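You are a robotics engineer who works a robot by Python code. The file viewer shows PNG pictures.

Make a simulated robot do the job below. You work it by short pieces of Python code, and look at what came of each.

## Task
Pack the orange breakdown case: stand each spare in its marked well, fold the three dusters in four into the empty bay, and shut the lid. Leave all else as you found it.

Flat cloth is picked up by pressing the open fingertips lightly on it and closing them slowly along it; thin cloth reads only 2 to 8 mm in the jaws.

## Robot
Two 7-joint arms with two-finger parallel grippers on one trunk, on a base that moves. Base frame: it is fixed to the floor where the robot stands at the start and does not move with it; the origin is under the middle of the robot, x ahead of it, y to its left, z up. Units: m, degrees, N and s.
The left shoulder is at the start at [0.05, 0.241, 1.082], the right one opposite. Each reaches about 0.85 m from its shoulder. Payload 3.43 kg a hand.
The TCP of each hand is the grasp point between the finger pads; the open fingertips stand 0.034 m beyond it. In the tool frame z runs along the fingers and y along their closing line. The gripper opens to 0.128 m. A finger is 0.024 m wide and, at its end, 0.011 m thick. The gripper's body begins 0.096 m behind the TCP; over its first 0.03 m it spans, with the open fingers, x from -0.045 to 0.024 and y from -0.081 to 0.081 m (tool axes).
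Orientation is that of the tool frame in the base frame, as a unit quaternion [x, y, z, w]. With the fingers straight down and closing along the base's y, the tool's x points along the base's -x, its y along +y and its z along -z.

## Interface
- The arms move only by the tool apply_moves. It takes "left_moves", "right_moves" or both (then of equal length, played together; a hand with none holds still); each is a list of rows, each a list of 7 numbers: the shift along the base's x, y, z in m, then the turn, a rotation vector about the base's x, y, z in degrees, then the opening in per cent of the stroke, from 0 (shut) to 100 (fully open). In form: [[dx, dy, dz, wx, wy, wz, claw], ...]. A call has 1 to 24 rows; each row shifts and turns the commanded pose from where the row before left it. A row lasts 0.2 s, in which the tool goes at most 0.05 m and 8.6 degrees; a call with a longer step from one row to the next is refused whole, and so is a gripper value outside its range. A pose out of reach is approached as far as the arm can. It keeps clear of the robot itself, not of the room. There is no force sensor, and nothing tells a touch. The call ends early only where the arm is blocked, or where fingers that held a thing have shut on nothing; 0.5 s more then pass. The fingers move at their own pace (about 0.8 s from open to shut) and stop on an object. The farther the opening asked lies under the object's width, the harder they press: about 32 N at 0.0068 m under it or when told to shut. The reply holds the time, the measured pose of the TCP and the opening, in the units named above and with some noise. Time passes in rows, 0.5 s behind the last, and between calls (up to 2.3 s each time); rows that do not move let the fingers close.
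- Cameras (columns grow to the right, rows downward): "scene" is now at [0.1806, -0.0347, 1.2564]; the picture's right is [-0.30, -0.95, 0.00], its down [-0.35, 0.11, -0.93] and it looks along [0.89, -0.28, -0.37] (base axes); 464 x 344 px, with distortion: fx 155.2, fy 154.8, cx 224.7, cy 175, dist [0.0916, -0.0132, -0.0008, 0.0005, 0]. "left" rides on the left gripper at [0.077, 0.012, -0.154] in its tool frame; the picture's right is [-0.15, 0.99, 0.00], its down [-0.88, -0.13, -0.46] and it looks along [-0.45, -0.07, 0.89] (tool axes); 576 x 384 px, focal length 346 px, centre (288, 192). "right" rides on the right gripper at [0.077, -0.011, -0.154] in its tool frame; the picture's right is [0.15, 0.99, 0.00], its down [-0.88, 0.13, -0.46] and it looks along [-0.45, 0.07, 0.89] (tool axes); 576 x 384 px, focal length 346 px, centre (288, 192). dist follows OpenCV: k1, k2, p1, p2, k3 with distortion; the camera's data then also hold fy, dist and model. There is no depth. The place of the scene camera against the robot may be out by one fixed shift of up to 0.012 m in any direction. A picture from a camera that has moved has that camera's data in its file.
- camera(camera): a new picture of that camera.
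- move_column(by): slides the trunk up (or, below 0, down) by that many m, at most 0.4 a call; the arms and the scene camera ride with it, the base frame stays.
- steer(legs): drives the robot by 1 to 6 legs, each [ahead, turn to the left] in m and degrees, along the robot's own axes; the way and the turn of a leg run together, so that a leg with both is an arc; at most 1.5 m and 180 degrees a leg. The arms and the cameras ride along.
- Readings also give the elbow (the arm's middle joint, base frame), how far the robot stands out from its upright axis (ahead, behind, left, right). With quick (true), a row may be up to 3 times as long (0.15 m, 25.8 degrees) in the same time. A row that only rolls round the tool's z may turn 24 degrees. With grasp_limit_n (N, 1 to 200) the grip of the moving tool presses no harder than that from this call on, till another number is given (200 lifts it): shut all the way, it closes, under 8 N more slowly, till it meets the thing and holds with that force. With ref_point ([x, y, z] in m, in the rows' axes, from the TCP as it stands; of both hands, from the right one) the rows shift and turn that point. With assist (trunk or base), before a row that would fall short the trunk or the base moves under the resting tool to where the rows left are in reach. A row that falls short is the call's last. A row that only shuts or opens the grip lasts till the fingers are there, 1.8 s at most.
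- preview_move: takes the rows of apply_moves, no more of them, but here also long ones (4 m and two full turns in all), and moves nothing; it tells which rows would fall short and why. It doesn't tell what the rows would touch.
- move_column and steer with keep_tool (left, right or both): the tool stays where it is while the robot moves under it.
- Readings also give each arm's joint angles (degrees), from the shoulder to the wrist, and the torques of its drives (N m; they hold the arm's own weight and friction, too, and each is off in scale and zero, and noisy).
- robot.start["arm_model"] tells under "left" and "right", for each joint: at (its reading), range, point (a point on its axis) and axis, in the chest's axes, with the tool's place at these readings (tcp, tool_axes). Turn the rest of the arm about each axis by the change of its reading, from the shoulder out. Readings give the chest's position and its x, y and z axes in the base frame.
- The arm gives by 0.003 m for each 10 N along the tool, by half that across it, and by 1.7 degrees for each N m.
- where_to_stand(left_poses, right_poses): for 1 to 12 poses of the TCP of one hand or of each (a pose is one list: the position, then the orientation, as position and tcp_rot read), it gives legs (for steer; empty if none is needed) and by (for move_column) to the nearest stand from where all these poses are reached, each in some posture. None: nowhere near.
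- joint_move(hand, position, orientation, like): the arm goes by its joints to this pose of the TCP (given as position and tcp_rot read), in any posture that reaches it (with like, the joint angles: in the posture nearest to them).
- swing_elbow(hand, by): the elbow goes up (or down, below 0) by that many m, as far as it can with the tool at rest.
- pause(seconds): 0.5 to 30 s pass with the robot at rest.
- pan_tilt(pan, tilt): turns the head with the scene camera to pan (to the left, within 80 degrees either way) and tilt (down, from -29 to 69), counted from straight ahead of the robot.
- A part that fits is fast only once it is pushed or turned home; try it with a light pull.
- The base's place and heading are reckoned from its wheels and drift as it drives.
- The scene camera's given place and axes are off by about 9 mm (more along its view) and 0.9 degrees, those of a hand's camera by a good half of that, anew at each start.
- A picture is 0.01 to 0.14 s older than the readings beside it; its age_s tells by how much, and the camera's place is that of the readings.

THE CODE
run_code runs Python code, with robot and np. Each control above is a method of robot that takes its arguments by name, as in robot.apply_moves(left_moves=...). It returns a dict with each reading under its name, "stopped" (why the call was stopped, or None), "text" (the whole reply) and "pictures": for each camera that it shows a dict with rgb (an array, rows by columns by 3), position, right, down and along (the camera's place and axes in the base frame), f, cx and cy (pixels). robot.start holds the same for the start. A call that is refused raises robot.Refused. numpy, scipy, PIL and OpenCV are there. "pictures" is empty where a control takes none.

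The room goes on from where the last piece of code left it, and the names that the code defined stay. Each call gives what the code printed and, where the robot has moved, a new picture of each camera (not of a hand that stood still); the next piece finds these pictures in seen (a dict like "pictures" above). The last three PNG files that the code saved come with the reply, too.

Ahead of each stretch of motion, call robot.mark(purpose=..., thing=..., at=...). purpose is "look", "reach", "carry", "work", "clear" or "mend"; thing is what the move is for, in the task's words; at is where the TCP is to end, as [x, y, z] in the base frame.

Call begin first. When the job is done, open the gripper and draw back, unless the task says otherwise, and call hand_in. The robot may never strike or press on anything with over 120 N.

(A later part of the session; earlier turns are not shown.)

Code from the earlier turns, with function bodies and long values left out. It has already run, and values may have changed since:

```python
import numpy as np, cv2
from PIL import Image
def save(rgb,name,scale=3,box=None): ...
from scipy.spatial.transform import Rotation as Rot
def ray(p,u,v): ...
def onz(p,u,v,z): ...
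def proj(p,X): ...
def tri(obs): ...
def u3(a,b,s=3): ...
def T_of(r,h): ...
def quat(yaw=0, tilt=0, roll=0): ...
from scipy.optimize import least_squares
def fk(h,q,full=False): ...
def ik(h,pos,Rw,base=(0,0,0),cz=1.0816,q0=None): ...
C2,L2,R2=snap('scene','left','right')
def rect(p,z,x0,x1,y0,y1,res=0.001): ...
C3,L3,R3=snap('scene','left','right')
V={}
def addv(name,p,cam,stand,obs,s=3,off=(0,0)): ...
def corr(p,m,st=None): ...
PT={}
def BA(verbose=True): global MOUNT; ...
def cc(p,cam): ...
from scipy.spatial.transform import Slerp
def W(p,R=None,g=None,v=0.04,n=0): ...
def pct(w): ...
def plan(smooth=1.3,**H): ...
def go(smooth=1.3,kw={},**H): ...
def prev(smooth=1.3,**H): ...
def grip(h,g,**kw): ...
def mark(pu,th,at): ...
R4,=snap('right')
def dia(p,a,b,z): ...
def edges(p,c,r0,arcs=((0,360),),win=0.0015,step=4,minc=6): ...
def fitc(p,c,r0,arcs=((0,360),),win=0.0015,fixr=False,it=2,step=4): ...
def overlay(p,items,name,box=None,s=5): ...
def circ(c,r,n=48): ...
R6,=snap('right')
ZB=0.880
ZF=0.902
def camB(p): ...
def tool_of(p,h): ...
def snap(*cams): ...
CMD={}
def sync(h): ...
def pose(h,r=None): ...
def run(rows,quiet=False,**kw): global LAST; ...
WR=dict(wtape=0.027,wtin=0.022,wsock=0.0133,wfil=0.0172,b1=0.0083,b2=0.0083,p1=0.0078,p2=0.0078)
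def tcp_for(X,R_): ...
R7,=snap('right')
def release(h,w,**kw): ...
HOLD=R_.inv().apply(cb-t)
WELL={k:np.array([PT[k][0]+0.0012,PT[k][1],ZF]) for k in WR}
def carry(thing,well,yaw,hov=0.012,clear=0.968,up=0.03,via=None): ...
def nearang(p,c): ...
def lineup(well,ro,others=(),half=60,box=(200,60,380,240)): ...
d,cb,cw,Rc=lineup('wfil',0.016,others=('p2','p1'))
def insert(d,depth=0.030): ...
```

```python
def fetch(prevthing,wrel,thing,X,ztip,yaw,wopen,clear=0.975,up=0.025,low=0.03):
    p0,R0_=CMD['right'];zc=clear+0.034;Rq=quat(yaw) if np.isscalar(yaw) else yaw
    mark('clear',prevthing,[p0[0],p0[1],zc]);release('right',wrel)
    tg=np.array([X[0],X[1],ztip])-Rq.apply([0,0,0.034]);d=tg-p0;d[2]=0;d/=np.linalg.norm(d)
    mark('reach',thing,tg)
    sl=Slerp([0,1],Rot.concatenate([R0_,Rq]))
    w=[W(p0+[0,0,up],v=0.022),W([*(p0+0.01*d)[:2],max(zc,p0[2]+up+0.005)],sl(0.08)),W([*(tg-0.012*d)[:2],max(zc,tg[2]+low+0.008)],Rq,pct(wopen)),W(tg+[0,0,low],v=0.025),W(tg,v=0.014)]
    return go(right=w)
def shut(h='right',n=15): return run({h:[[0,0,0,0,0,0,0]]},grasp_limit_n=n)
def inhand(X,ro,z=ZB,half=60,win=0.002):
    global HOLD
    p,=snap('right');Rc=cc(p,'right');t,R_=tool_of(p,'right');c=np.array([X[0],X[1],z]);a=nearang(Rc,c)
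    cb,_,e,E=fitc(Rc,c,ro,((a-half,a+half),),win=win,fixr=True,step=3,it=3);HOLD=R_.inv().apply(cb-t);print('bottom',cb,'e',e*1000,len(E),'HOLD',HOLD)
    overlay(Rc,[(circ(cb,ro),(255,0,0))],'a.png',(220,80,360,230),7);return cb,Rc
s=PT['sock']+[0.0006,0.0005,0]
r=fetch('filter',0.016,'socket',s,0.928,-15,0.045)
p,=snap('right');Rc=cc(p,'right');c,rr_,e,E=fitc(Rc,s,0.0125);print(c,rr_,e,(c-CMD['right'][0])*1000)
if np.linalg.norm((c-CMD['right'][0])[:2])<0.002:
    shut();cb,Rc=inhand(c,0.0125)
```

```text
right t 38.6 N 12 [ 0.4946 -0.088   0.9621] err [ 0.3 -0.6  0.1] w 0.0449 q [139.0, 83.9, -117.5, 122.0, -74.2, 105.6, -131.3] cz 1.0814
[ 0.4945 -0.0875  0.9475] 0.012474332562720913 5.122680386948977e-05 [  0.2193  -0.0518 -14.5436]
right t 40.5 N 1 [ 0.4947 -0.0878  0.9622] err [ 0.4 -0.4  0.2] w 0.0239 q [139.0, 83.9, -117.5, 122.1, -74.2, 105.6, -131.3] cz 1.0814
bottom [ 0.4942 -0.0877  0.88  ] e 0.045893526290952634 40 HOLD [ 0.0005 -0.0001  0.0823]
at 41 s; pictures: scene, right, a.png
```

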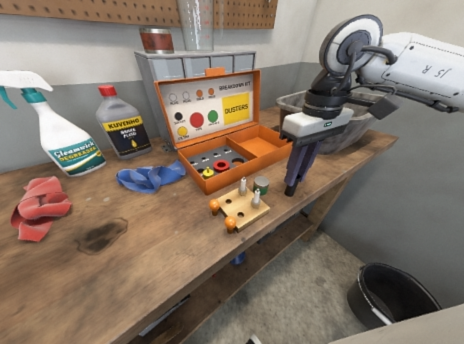

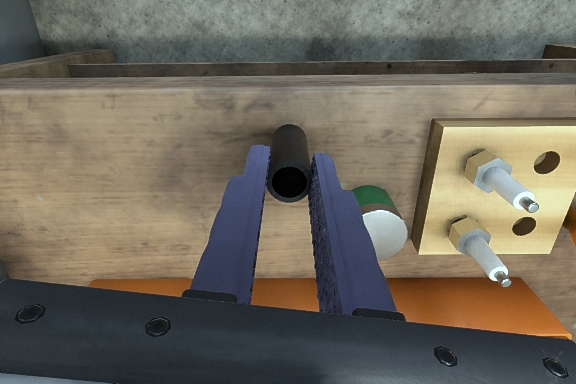

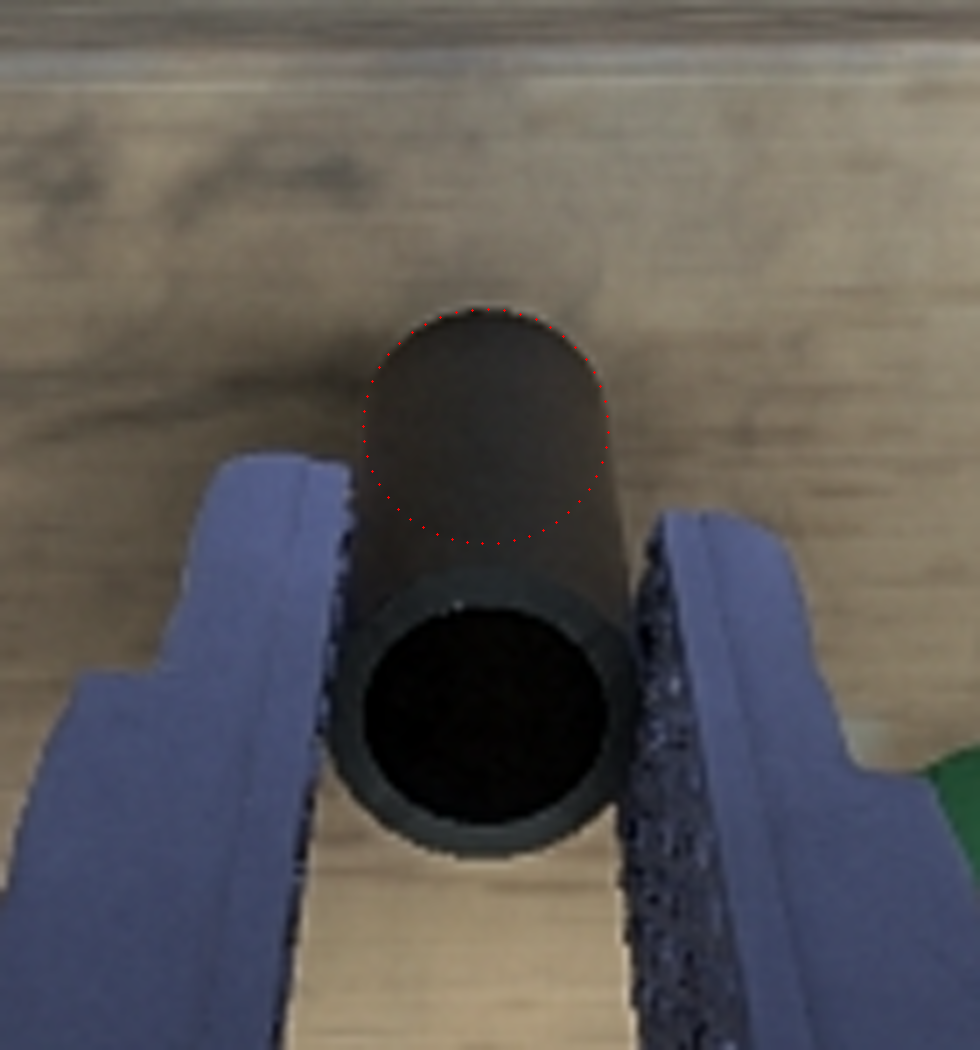

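```python
r=carry('socket','wsock',-5.5)
```

```text
right t 43.7 N 14 [0.7259 0.0598 0.9958] err [ 0.5 -1.1 -0.5] w 0.0239 q [121.2, 29.8, -115.0, 72.3, -61.9, 91.0, -143.1] cz 1.0813
at 44 s; pictures: scene, right
```

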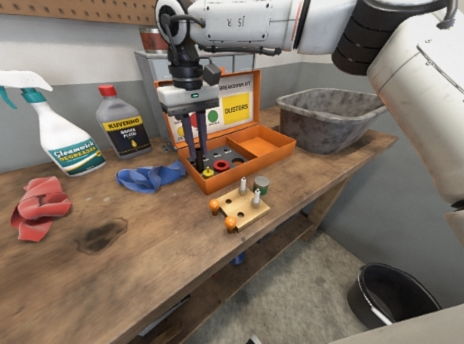

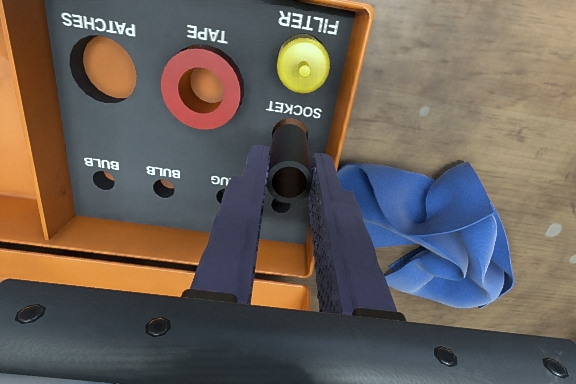

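```python
d,cb,cw,Rc=lineup('wsock',0.0125,others=('wtin','b1','b2'))
```

```text
object bottom - expected [-0.1289 -0.1568  0.    ] e 0.05 40 z 0.913467286709081
well - model [-0.163  -0.3749  0.    ] e 0.09 40
   wtin [-0.0385 -0.2115  0.    ] 0.0221 0.09
   b1 [ 0.0435 -0.2654  0.    ] 0.0083 0.05
   b2 [-0.0954 -0.1909  0.    ] 0.0083 0.1
shift mm [-0.2892  0.4739  0.    ] tool err [ 0.5585 -0.9796 -0.5354]
at 44 s; pictures: a.png
```

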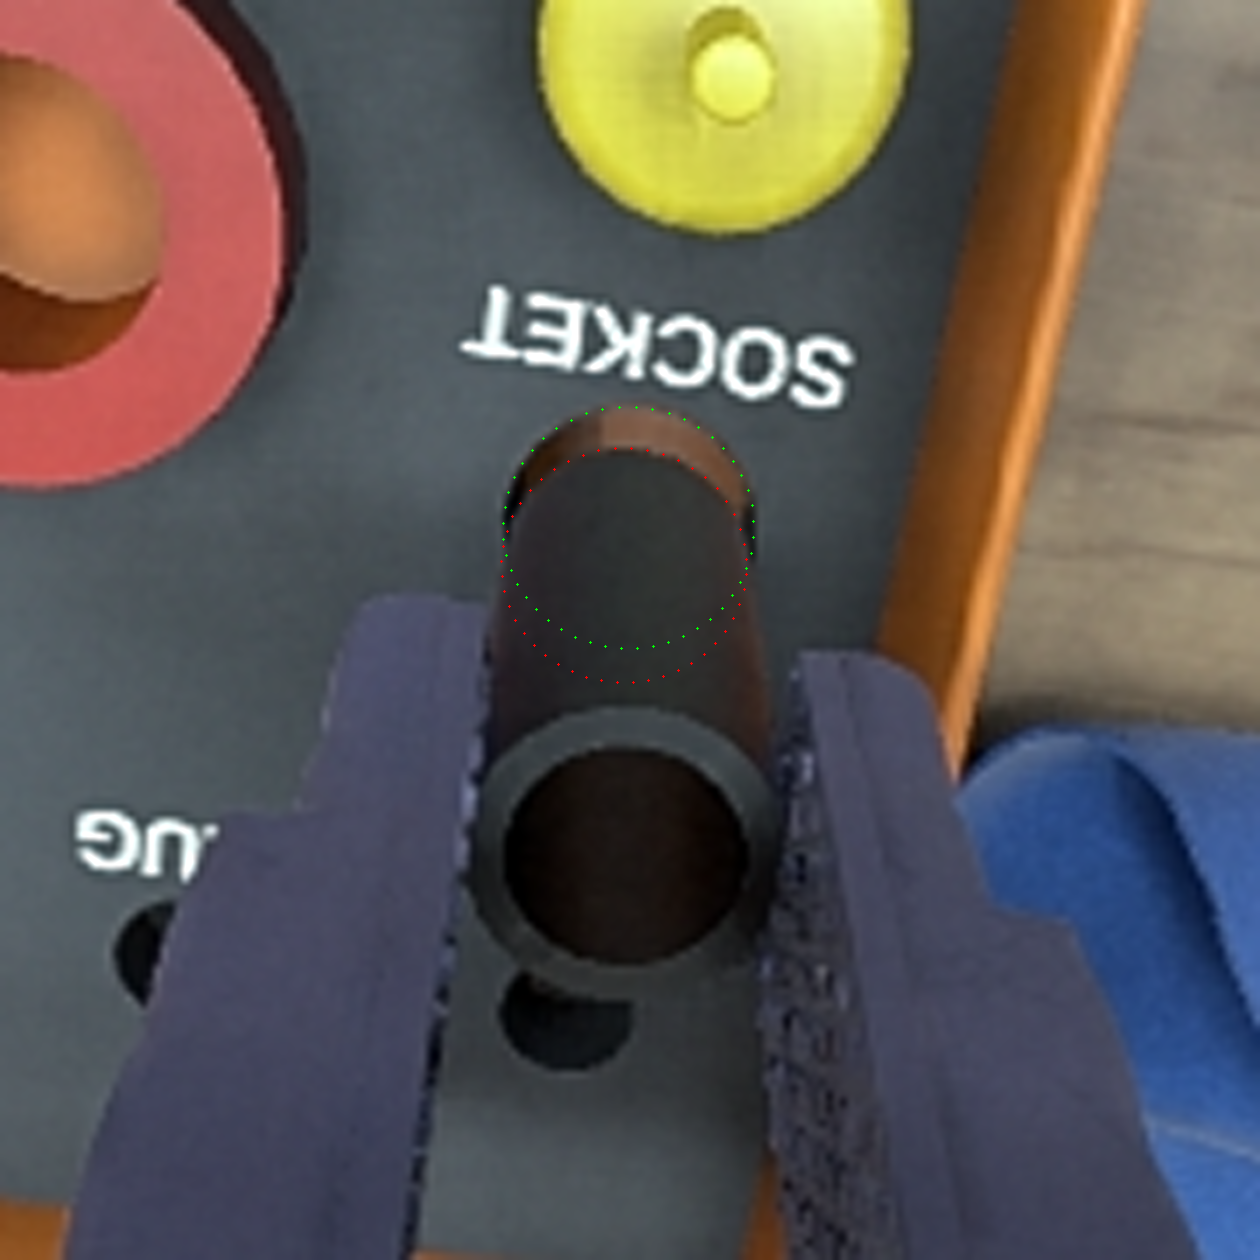

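```python
e=insert(np.array([-0.0002,0.0003,0]),0.0298)
```

```text
right t 45.4 N 6 [0.7256 0.0605 0.9665] err [ 0.4 -0.7  0. ] w 0.0239 q [118.8, 30.9, -115.5, 75.1, -63.7, 87.7, -141.8] cz 1.0813
at 45 s; pictures: scene, right, b.png
```

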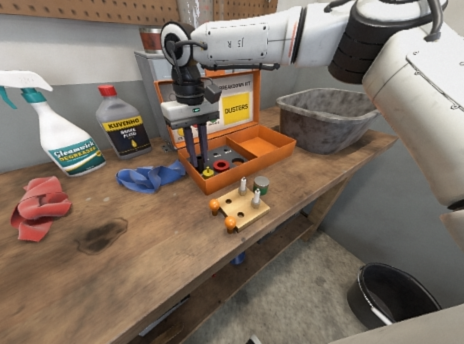

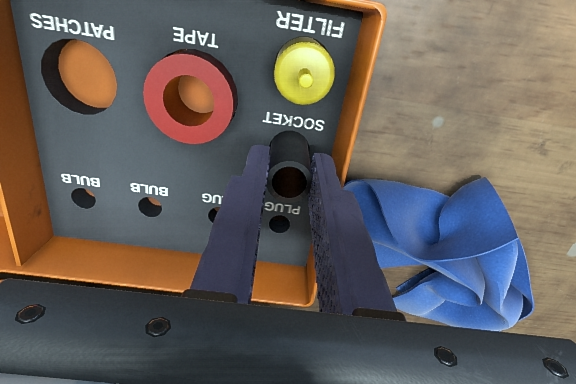

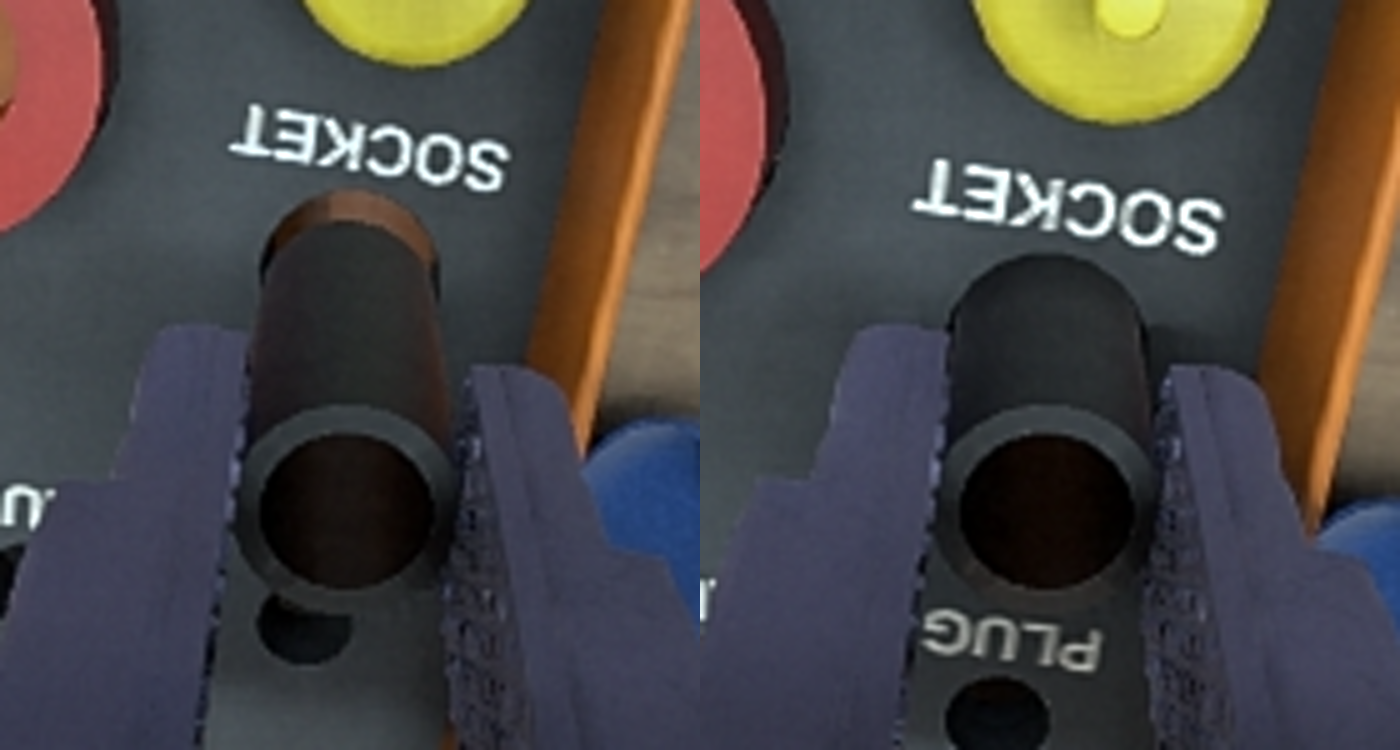

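```python
s=PT['plug2']+[0.0006,0.0004,0]
r=fetch('socket',0.031,'spark plug',s,0.930,-5.5,0.031,clear=0.978)
p,=snap('right');Rc=cc(p,'right')
overlay(Rc,[(circ([s[0],s[1],z],rr_),col) for z,rr_,col in ((0.9587,0.0025,(255,0,0)),(0.952,0.0055,(0,255,0)),(0.915,0.0105,(0,0,255)),(0.902,0.0083,(255,0,255)))],'a.png',(220,90,360,230),9)
save(p['rgb'],'b.png',9,(220,90,360,230))
```

```text
right t 48.5 N 10 [0.5656 0.0305 0.9638] err [ 0.1 -0.7 -0.2] w 0.0309 q [132.3, 56.3, -117.6, 116.1, -66.0, 88.5, -126.0] cz 1.0811
at 48 s; pictures: scene, right, a.png, b.png
```

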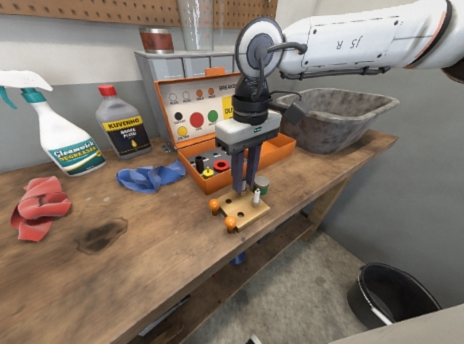

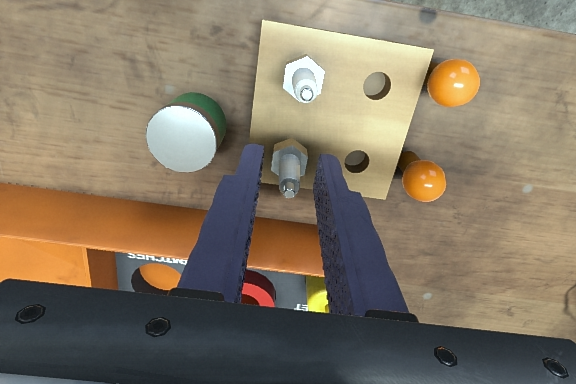

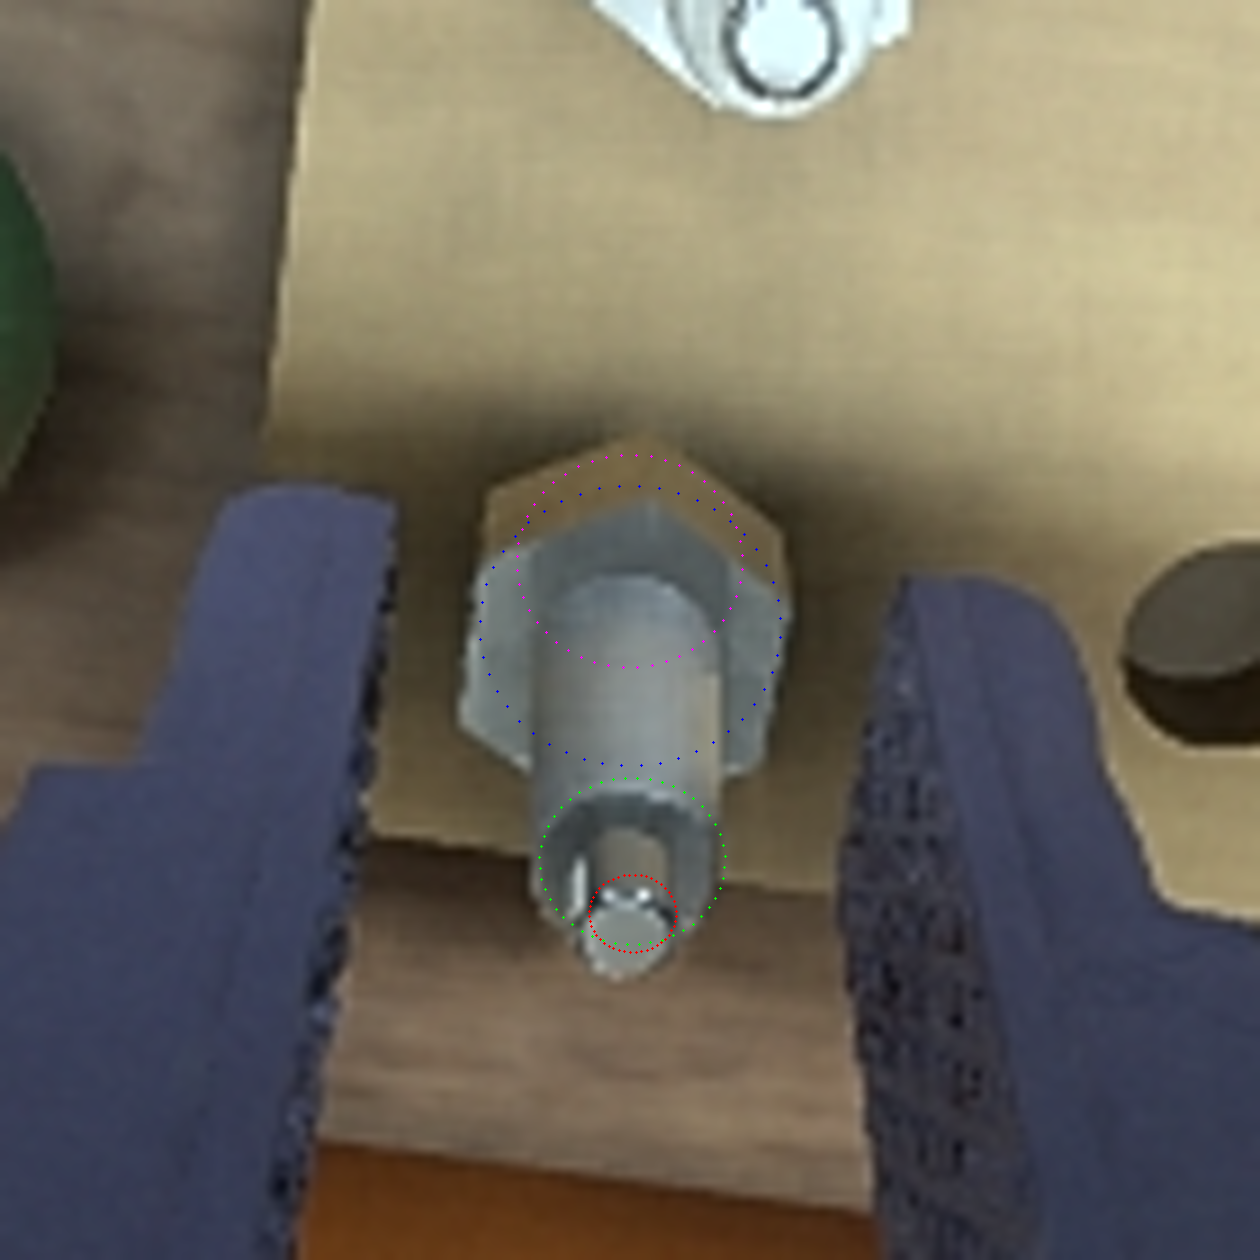

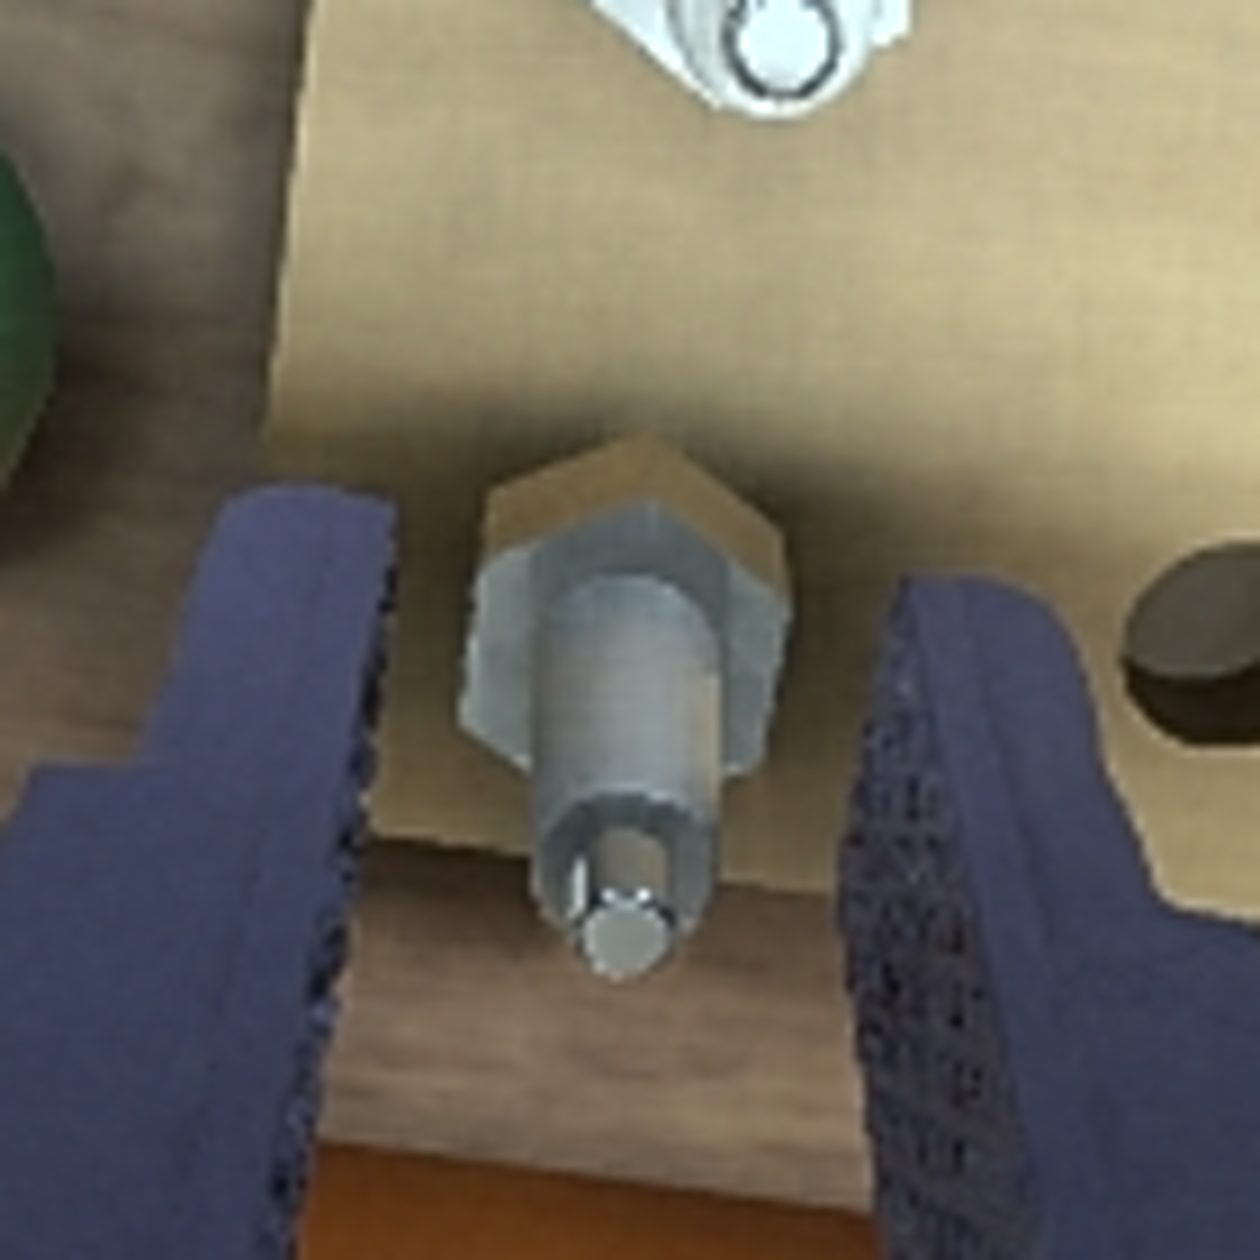

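```python
R11=p
def crop_uv(a,b,box,s): return ((a+.5)/s-.5+box[0],(b+.5)/s-.5+box[1])
bx=(220,90,360,230)
H1=fitc(Rc,PT['h1'],0.0083)[0];H2=fitc(Rc,PT['h2'],0.0083)[0];print(H1,H2,H1-PT['h1'],H2-PT['h2'])
for z in (0.9587,0.960,0.961):
    a=onz(Rc,*crop_uv(783,42,bx,9),z);b=onz(Rc,*crop_uv(624,938,bx,9),z);print(z,a,b,(a-H1)*1000,(b-H2)*1000)
for k,q in (('plug1',(783,42)),('plug2',(624,938))):
    print(tri([(Rc,*crop_uv(*q,bx,9)),(cc(R4,'right'),*V['R4']['obs'][k]),(cc(R3,'right'),*V['R3']['obs'][k])]))
hx=[(650,503),(793,606),(765,766),(459,723),(483,566)]
for z in (0.916,0.918,0.92):
    Q=np.array([onz(Rc,*crop_uv(*q,bx,9),z) for q in hx])
    s_=least_squares(lambda x:np.linalg.norm(Q[:,:2]-x[:2],axis=1)-x[2],[0.565,0.03,0.012]);print(z,s_.x)
shut()
p,=snap('right');Rc=cc(p,'right');save(p['rgb'],'b.png',9,bx);print(tool_of(p,'right')[0])
```

```text
[0.5199 0.0814 0.902 ] [0.5696 0.0764 0.9021] [0.0004 0.0003 0.    ] [0.0004 0.0002 0.    ]
0.9587 [0.5161 0.0358 0.9587] [0.5671 0.0308 0.9587] [ -3.8597 -45.5238  56.7277] [ -2.4905 -45.5956  56.6331]
0.96 [0.5158 0.0358 0.96  ] [0.5665 0.0308 0.96  ] [ -4.1194 -45.6062  58.0277] [ -3.1675 -45.6368  57.9331]
0.961 [0.5156 0.0357 0.961 ] [0.5659 0.0307 0.961 ] [ -4.3192 -45.6696  59.0277] [ -3.6883 -45.6685  58.9331]
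(array([0.515 , 0.0359, 0.9601]), [0.0007704947906446615, 0.000282004899335904, 0.0009865298979332207])
(array([0.5646, 0.0305, 0.9612]), [0.0010786193705529818, 0.000755319595623563, 0.0007429177594835114])
0.916 [0.5682 0.031  0.0124]
0.918 [0.5674 0.031  0.0123]
0.92 [0.5665 0.0309 0.0122]
right t 50.2 N 1 [0.5655 0.0304 0.9636] err [-0.  -0.8 -0.4] w 0.0111 q [132.3, 56.3, -117.6, 116.1, -66.0, 88.5, -126.0] cz 1.0811
[0.5655 0.0306 0.9635]
at 50 s; pictures: scene, right, b.png
```

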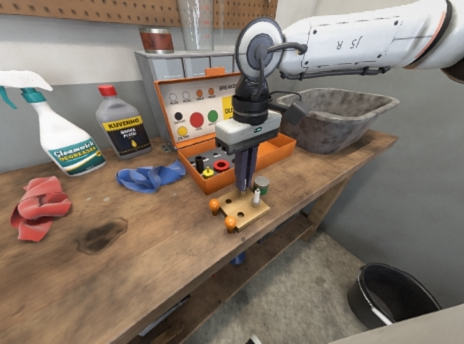

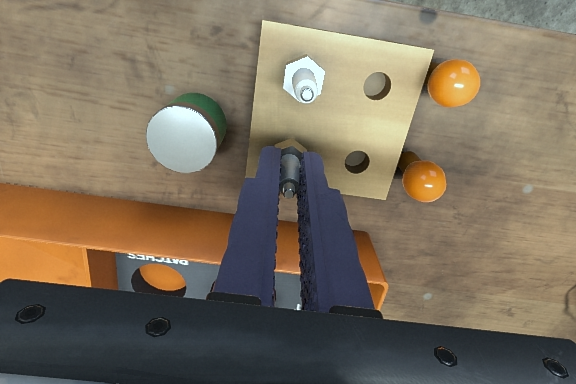

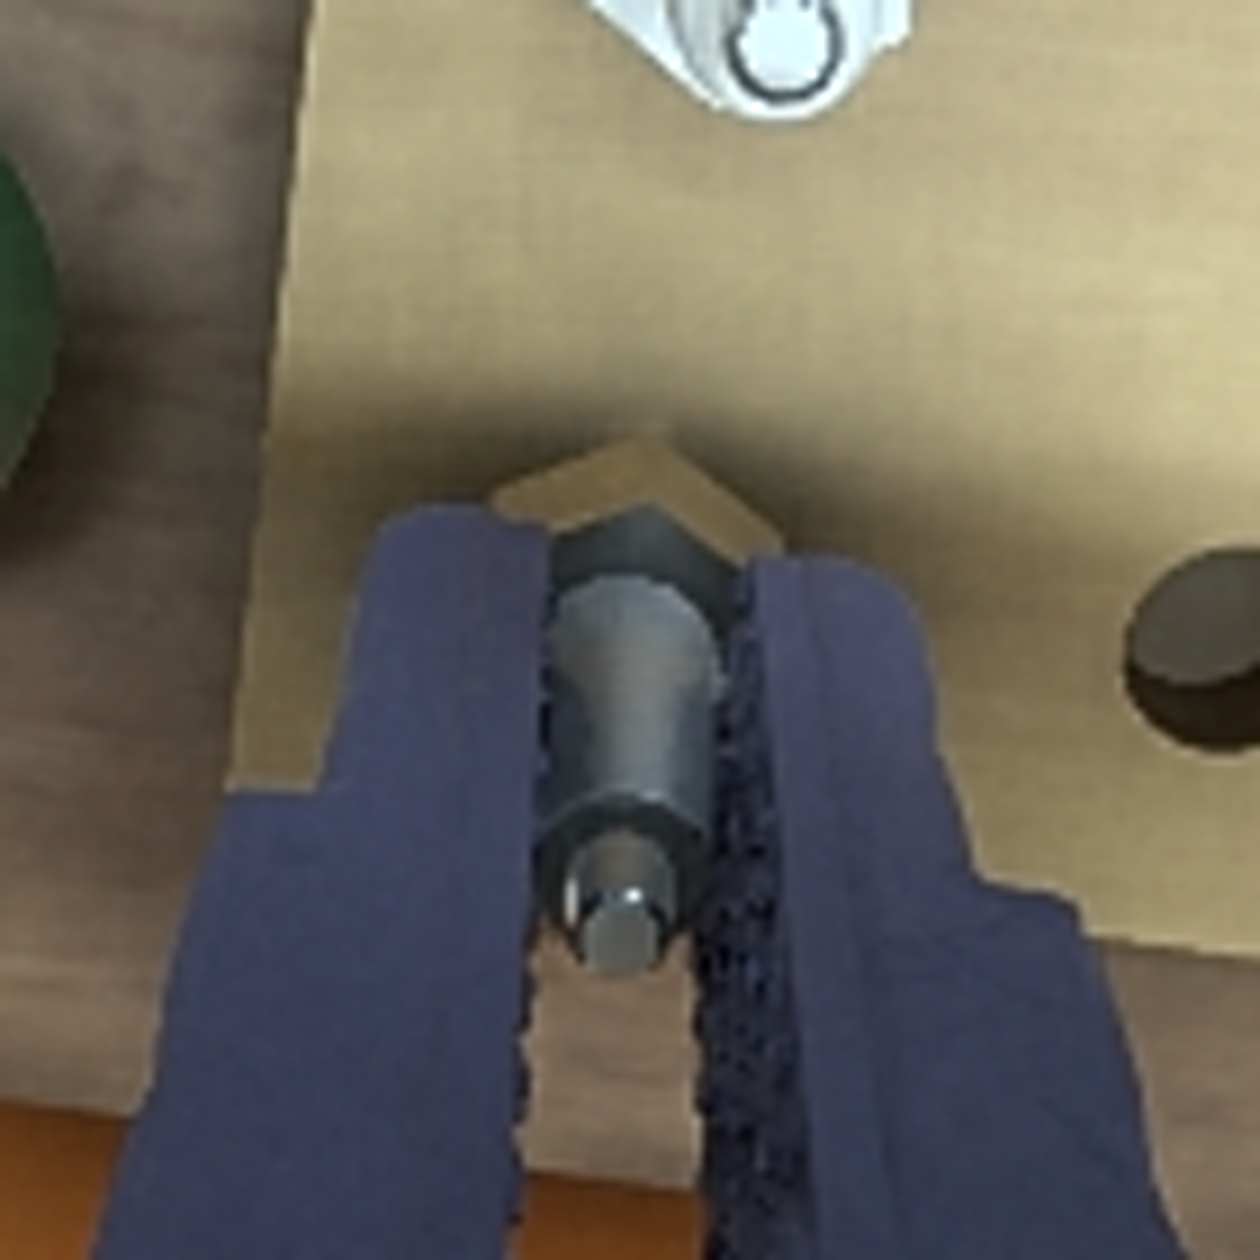

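```python
t,R_=tool_of(p,'right');HOLD=R_.inv().apply(np.array([0.5651,0.0306,ZB])-t);print(HOLD)
WELL['p2']=WELL['p1']+(PT['p2']-PT['p1']);print(WELL)
r=carry('spark plug','p2',-5.5,up=0.035,clear=0.972)
```

```text
[ 0.     -0.0002  0.0835]
{'wtape': array([ 0.6927, -0.0001,  0.902 ]), 'wtin': array([ 0.6861, -0.0691,  0.902 ]), 'wsock': array([0.7249, 0.0608, 0.902 ]), 'wfil': array([0.6723, 0.066 , 0.902 ]), 'b1': array([ 0.7698, -0.0843,  0.902 ]), 'b2': array([ 0.7745, -0.0376,  0.902 ]), 'p1': array([0.7794, 0.0121, 0.902 ]), 'p2': array([0.7836, 0.0569, 0.9021])}
right t 53.5 N 13 [0.7845 0.0569 0.9975] err [ 0.9 -0.2 -0. ] w 0.0111 q [115.0, 18.8, -114.5, 48.3, -61.9, 94.7, -154.4] cz 1.0818
at 53 s; pictures: scene, right
```

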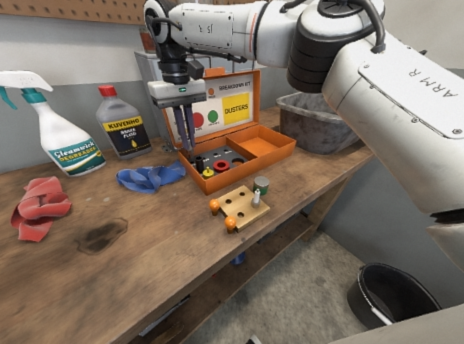

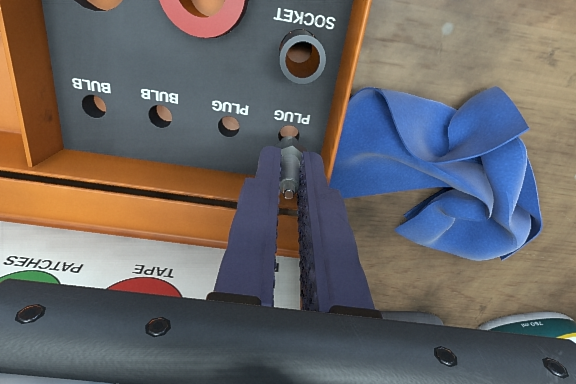

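```python
d,cb,cw,Rc=lineup('p2',0.007,others=('p1','b2','b1'),half=55,box=(250,100,330,180));save(Rc['rgb'],'b.png',14,(250,100,330,180))
```

```text
object bottom - expected [-0.6371 -0.3778  0.    ] e 0.21 26 z 0.9140844013816278
well - model [ 0.3153 -0.0854  0.    ] e 0.09 37
   p1 [ 0.1758 -0.3273  0.    ] 0.0078 0.05
   b2 [ 0.0912 -0.1864  0.    ] 0.0084 0.07
   b1 [ 0.2039 -0.381   0.    ] 0.0084 0.08
shift mm [0.3953 0.3578 0.    ] tool err [ 0.9264 -0.3014  0.0836]
at 53 s; pictures: a.png, b.png
```

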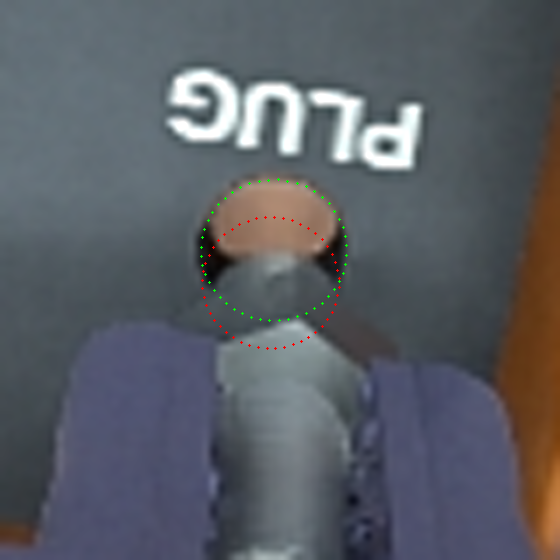

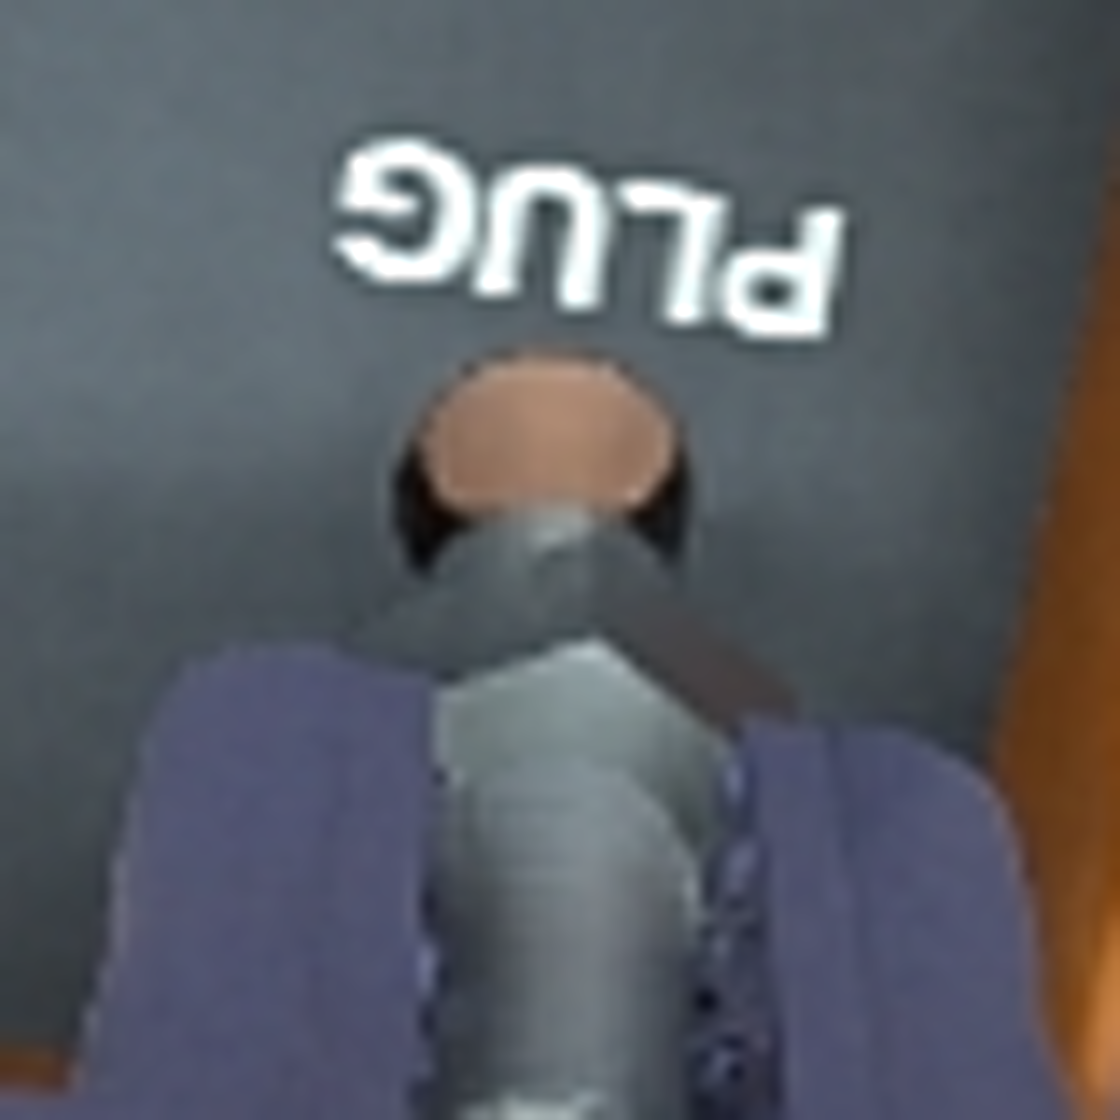

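```python
def z_at_radius(p,uv,axis,rad):
    best=[(abs(np.linalg.norm(onz(p,*uv,z)[:2]-axis[:2])-rad),z) for z in np.arange(0.87,0.99,0.0001) if (onz(p,*uv,z)[0]<axis[0])]
    return min(best)
R11c=cc(R11,'right');ax=np.array([0.5651,0.0307])
print('hex bottom',z_at_radius(R11c,crop_uv(647,435,bx,9),ax,0.0122),'hex top',z_at_radius(R11c,crop_uv(650,503,bx,9),ax,0.0122))
R12,=snap('right');Rc=cc(R12,'right');t,R_=tool_of(R12,'right');ob=t+R_.apply(HOLD);print(ob)
b2_=(250,100,330,180)
for rad in (0.006,0.007): print('thread end',rad,z_at_radius(Rc,crop_uv(550,503,b2_,14),ob,rad)[1]-ob[2])
for dz in (0.004,0.006,0.008,0.010,0.012):
    c,rr_,e,E=fitc(Rc,ob+[0,0,dz],0.007,((125,225),),win=0.001,fixr=True,step=3);print(dz,(c-ob)*1000,e*1000,len(E))
robot.mark(purpose='carry',thing='spark plug',at=[float(a) for a in CMD['right'][0]-[0,0,0.03]])
Cs=[snap('scene')[0] for _ in range(6)];C4=dict(Cs[0]);C4['rgb']=np.mean([c['rgb'] for c in Cs],0).astype(np.uint8);Cc=cc(C4,'scene')
overlay(Cc,[(np.array([ob+[0,0,z] for z in (0,0.01,0.02,0.03,0.04)]),(255,0,0))],'a.png',(165,120,225,180),16)
C2c=cc(C2,'scene')
overlay(C2c,[(np.array([[0.5151,0.0358,z] for z in (0.902,0.91,0.92,0.93,0.96)]),(255,0,0))],'b.png',(310,125,370,185),16) if False else save(R6['rgb'],'b.png',12,(516,110,576,200))
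```

```text
hex bottom (np.float64(1.3091490838204947e-05), np.float64(0.9103999999999955)) hex top (np.float64(1.2297941744289845e-05), np.float64(0.924299999999994))
[0.7842 0.0569 0.9141]
thread end 0.006 0.0060155986183666466
thread end 0.007 0.009115598618366305
0.004 [0.7774 0.5095 4.    ] 0.25278829183103146 14
0.006 [0.9487 0.0361 6.    ] 0.14693110465670073 32
0.008 [ 0.3278 -0.0512  8.    ] 0.11962641926106625 31
0.01 [-0.3178 -0.0746 10.    ] 0.11194457763306605 30
0.012 [-0.9601 -0.1329 12.    ] 0.11909536745241794 28
at 53 s; pictures: a.png, b.png
```

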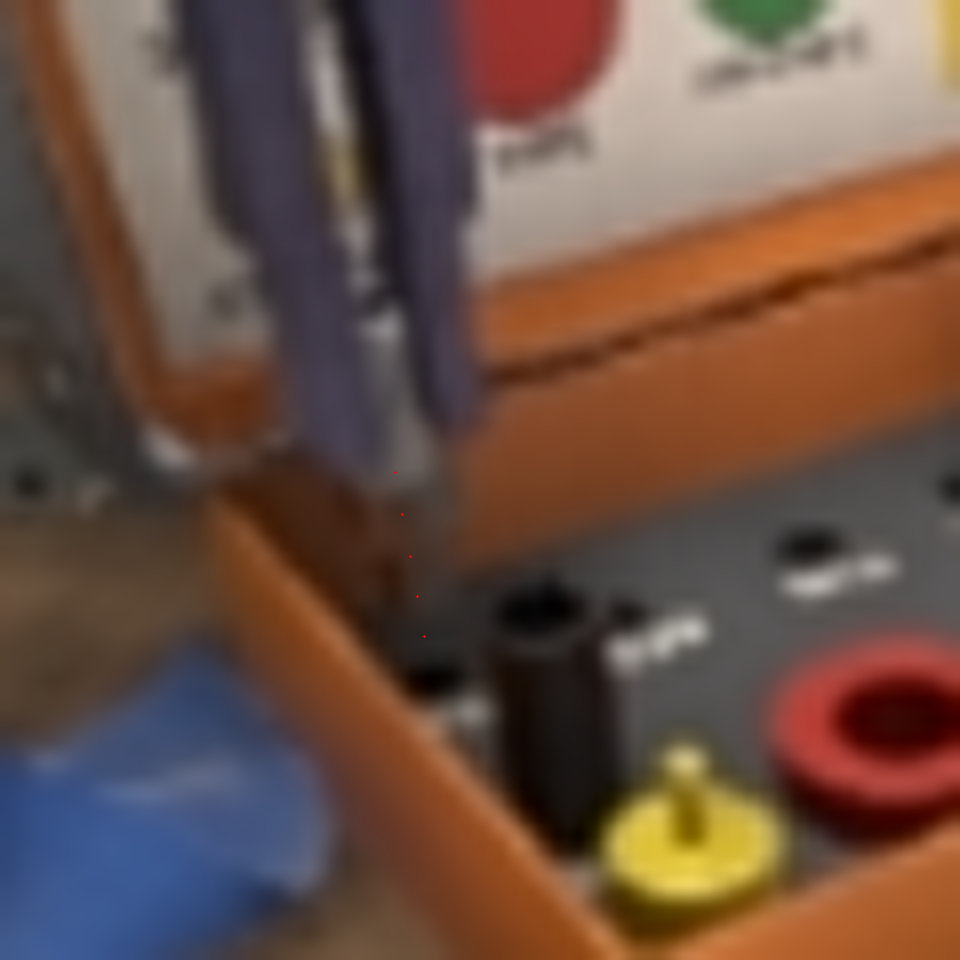

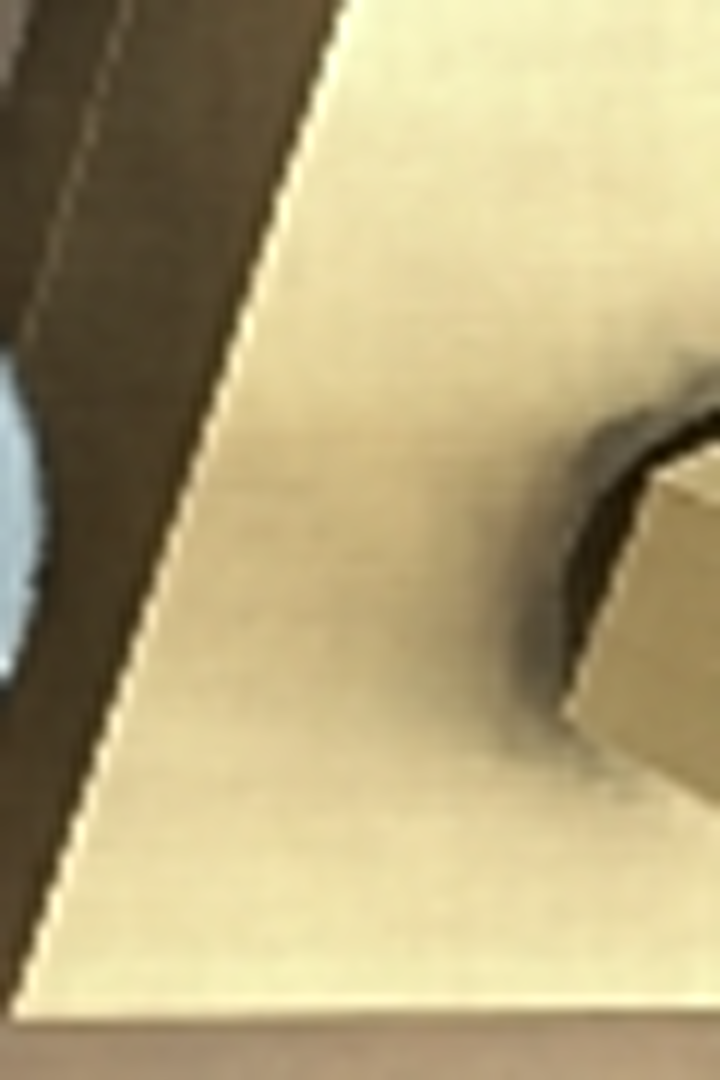

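```python
R7c=cc(R7,'right');a=nearang(R7c,WELL['wfil'])+180
for z in (0.882,0.883,0.884,0.885):
    c,rr_,e,E=fitc(R7c,[*WELL['wfil'][:2],z],0.0169,((a-50,a+50),),fixr=True);print(z,(c-WELL['wfil'])[:2]*1000)
e=insert(np.array([-0.0002,-0.0001,0]),0.0385)
```

```text
0.882 [0.884  0.7916]
0.883 [0.5666 0.5076]
0.884 [0.2252 0.2281]
0.885 [-0.1076 -0.0623]
right t 55.1 N 7 [0.784  0.0564 0.9596] err [ 0.6 -0.6  0.6] w 0.0111 q [112.3, 20.9, -114.9, 53.0, -63.5, 90.3, -152.4] cz 1.0818
at 55 s; pictures: scene, right, b.png
```

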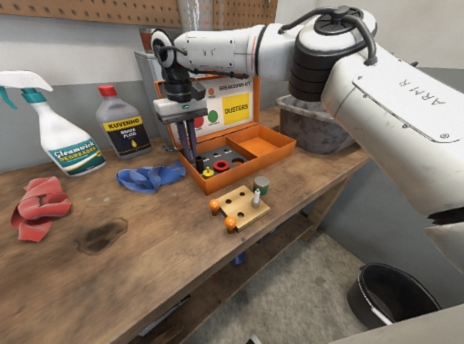

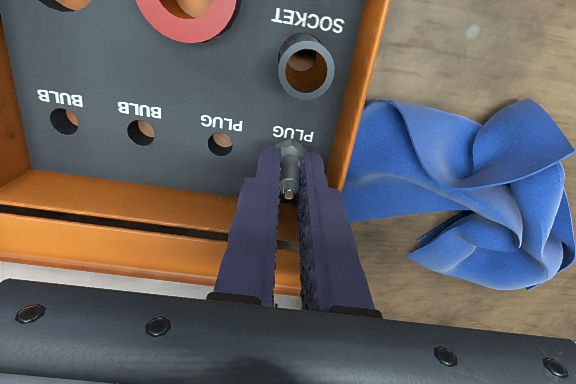

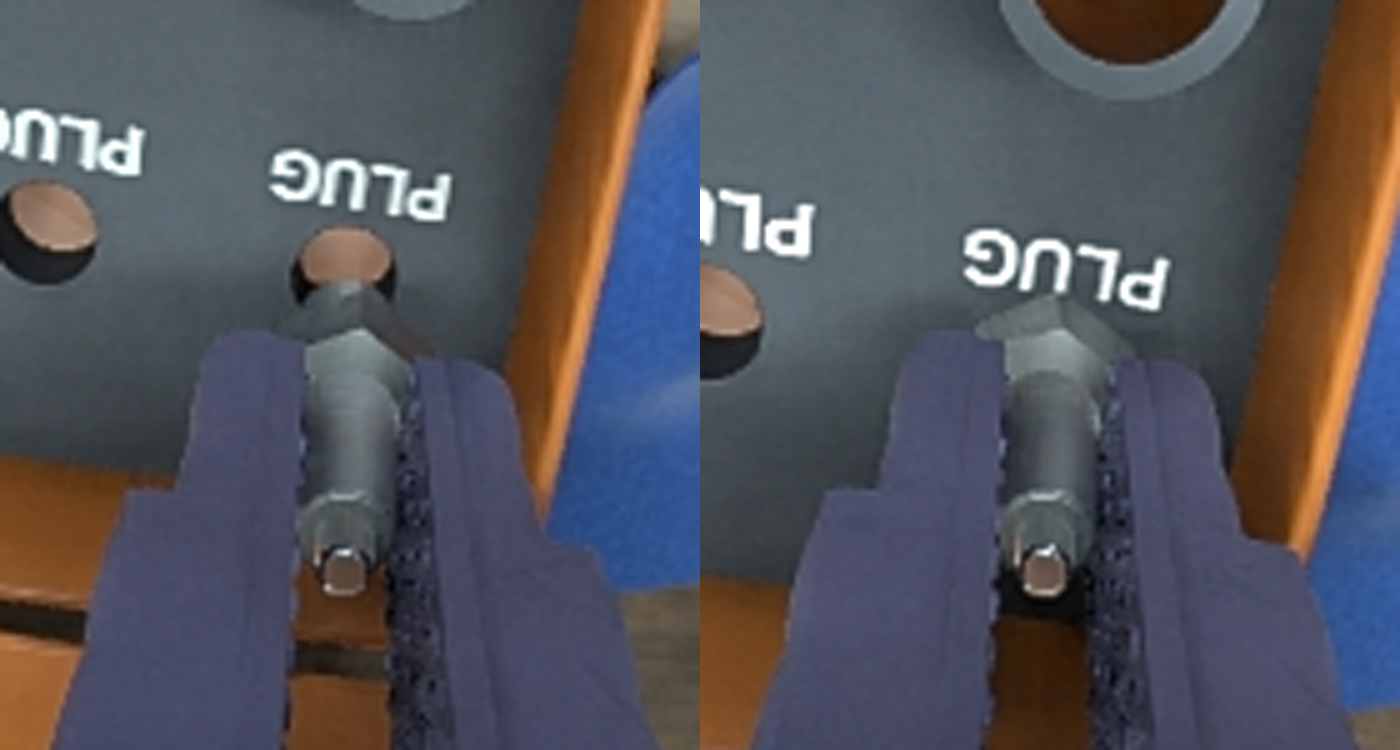

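```python
s=np.array([0.5154,0.0360,0])
r=fetch('spark plug',0.019,'second spark plug',s,0.930,-5.5,0.031,clear=0.980,up=0.04,low=0.036)
p,=snap('right');Rc=cc(p,'right');c=fitc(Rc,[0.5153,0.0357,0.9625],0.003,win=0.001)[0];print(c,(c-tool_of(p,'right')[0])*1000)
save(p['rgb'],'b.png',9,bx)
if np.linalg.norm((c-CMD['right'][0])[:2])<0.002:
    shut();p,=snap('right');save(p['rgb'],'a.png',9,bx);print(tool_of(p,'right')[0])
```

```text
right t 58.9 N 14 [0.5154 0.0357 0.964 ] err [ 0.  -0.3 -0. ] w 0.0313 q [136.9, 61.9, -117.9, 126.8, -64.6, 89.6, -120.3] cz 1.0817
[0.5156 0.0358 0.9625] [ 0.1394  0.1133 -1.5477]
right t 60.5 N 1 [0.5155 0.0356 0.964 ] err [ 0.1 -0.4 -0. ] w 0.0113 q [136.8, 61.9, -117.8, 126.8, -64.7, 89.6, -120.3] cz 1.0817
[0.5156 0.0356 0.964 ]
at 61 s; pictures: scene, right, b.png, a.png
```

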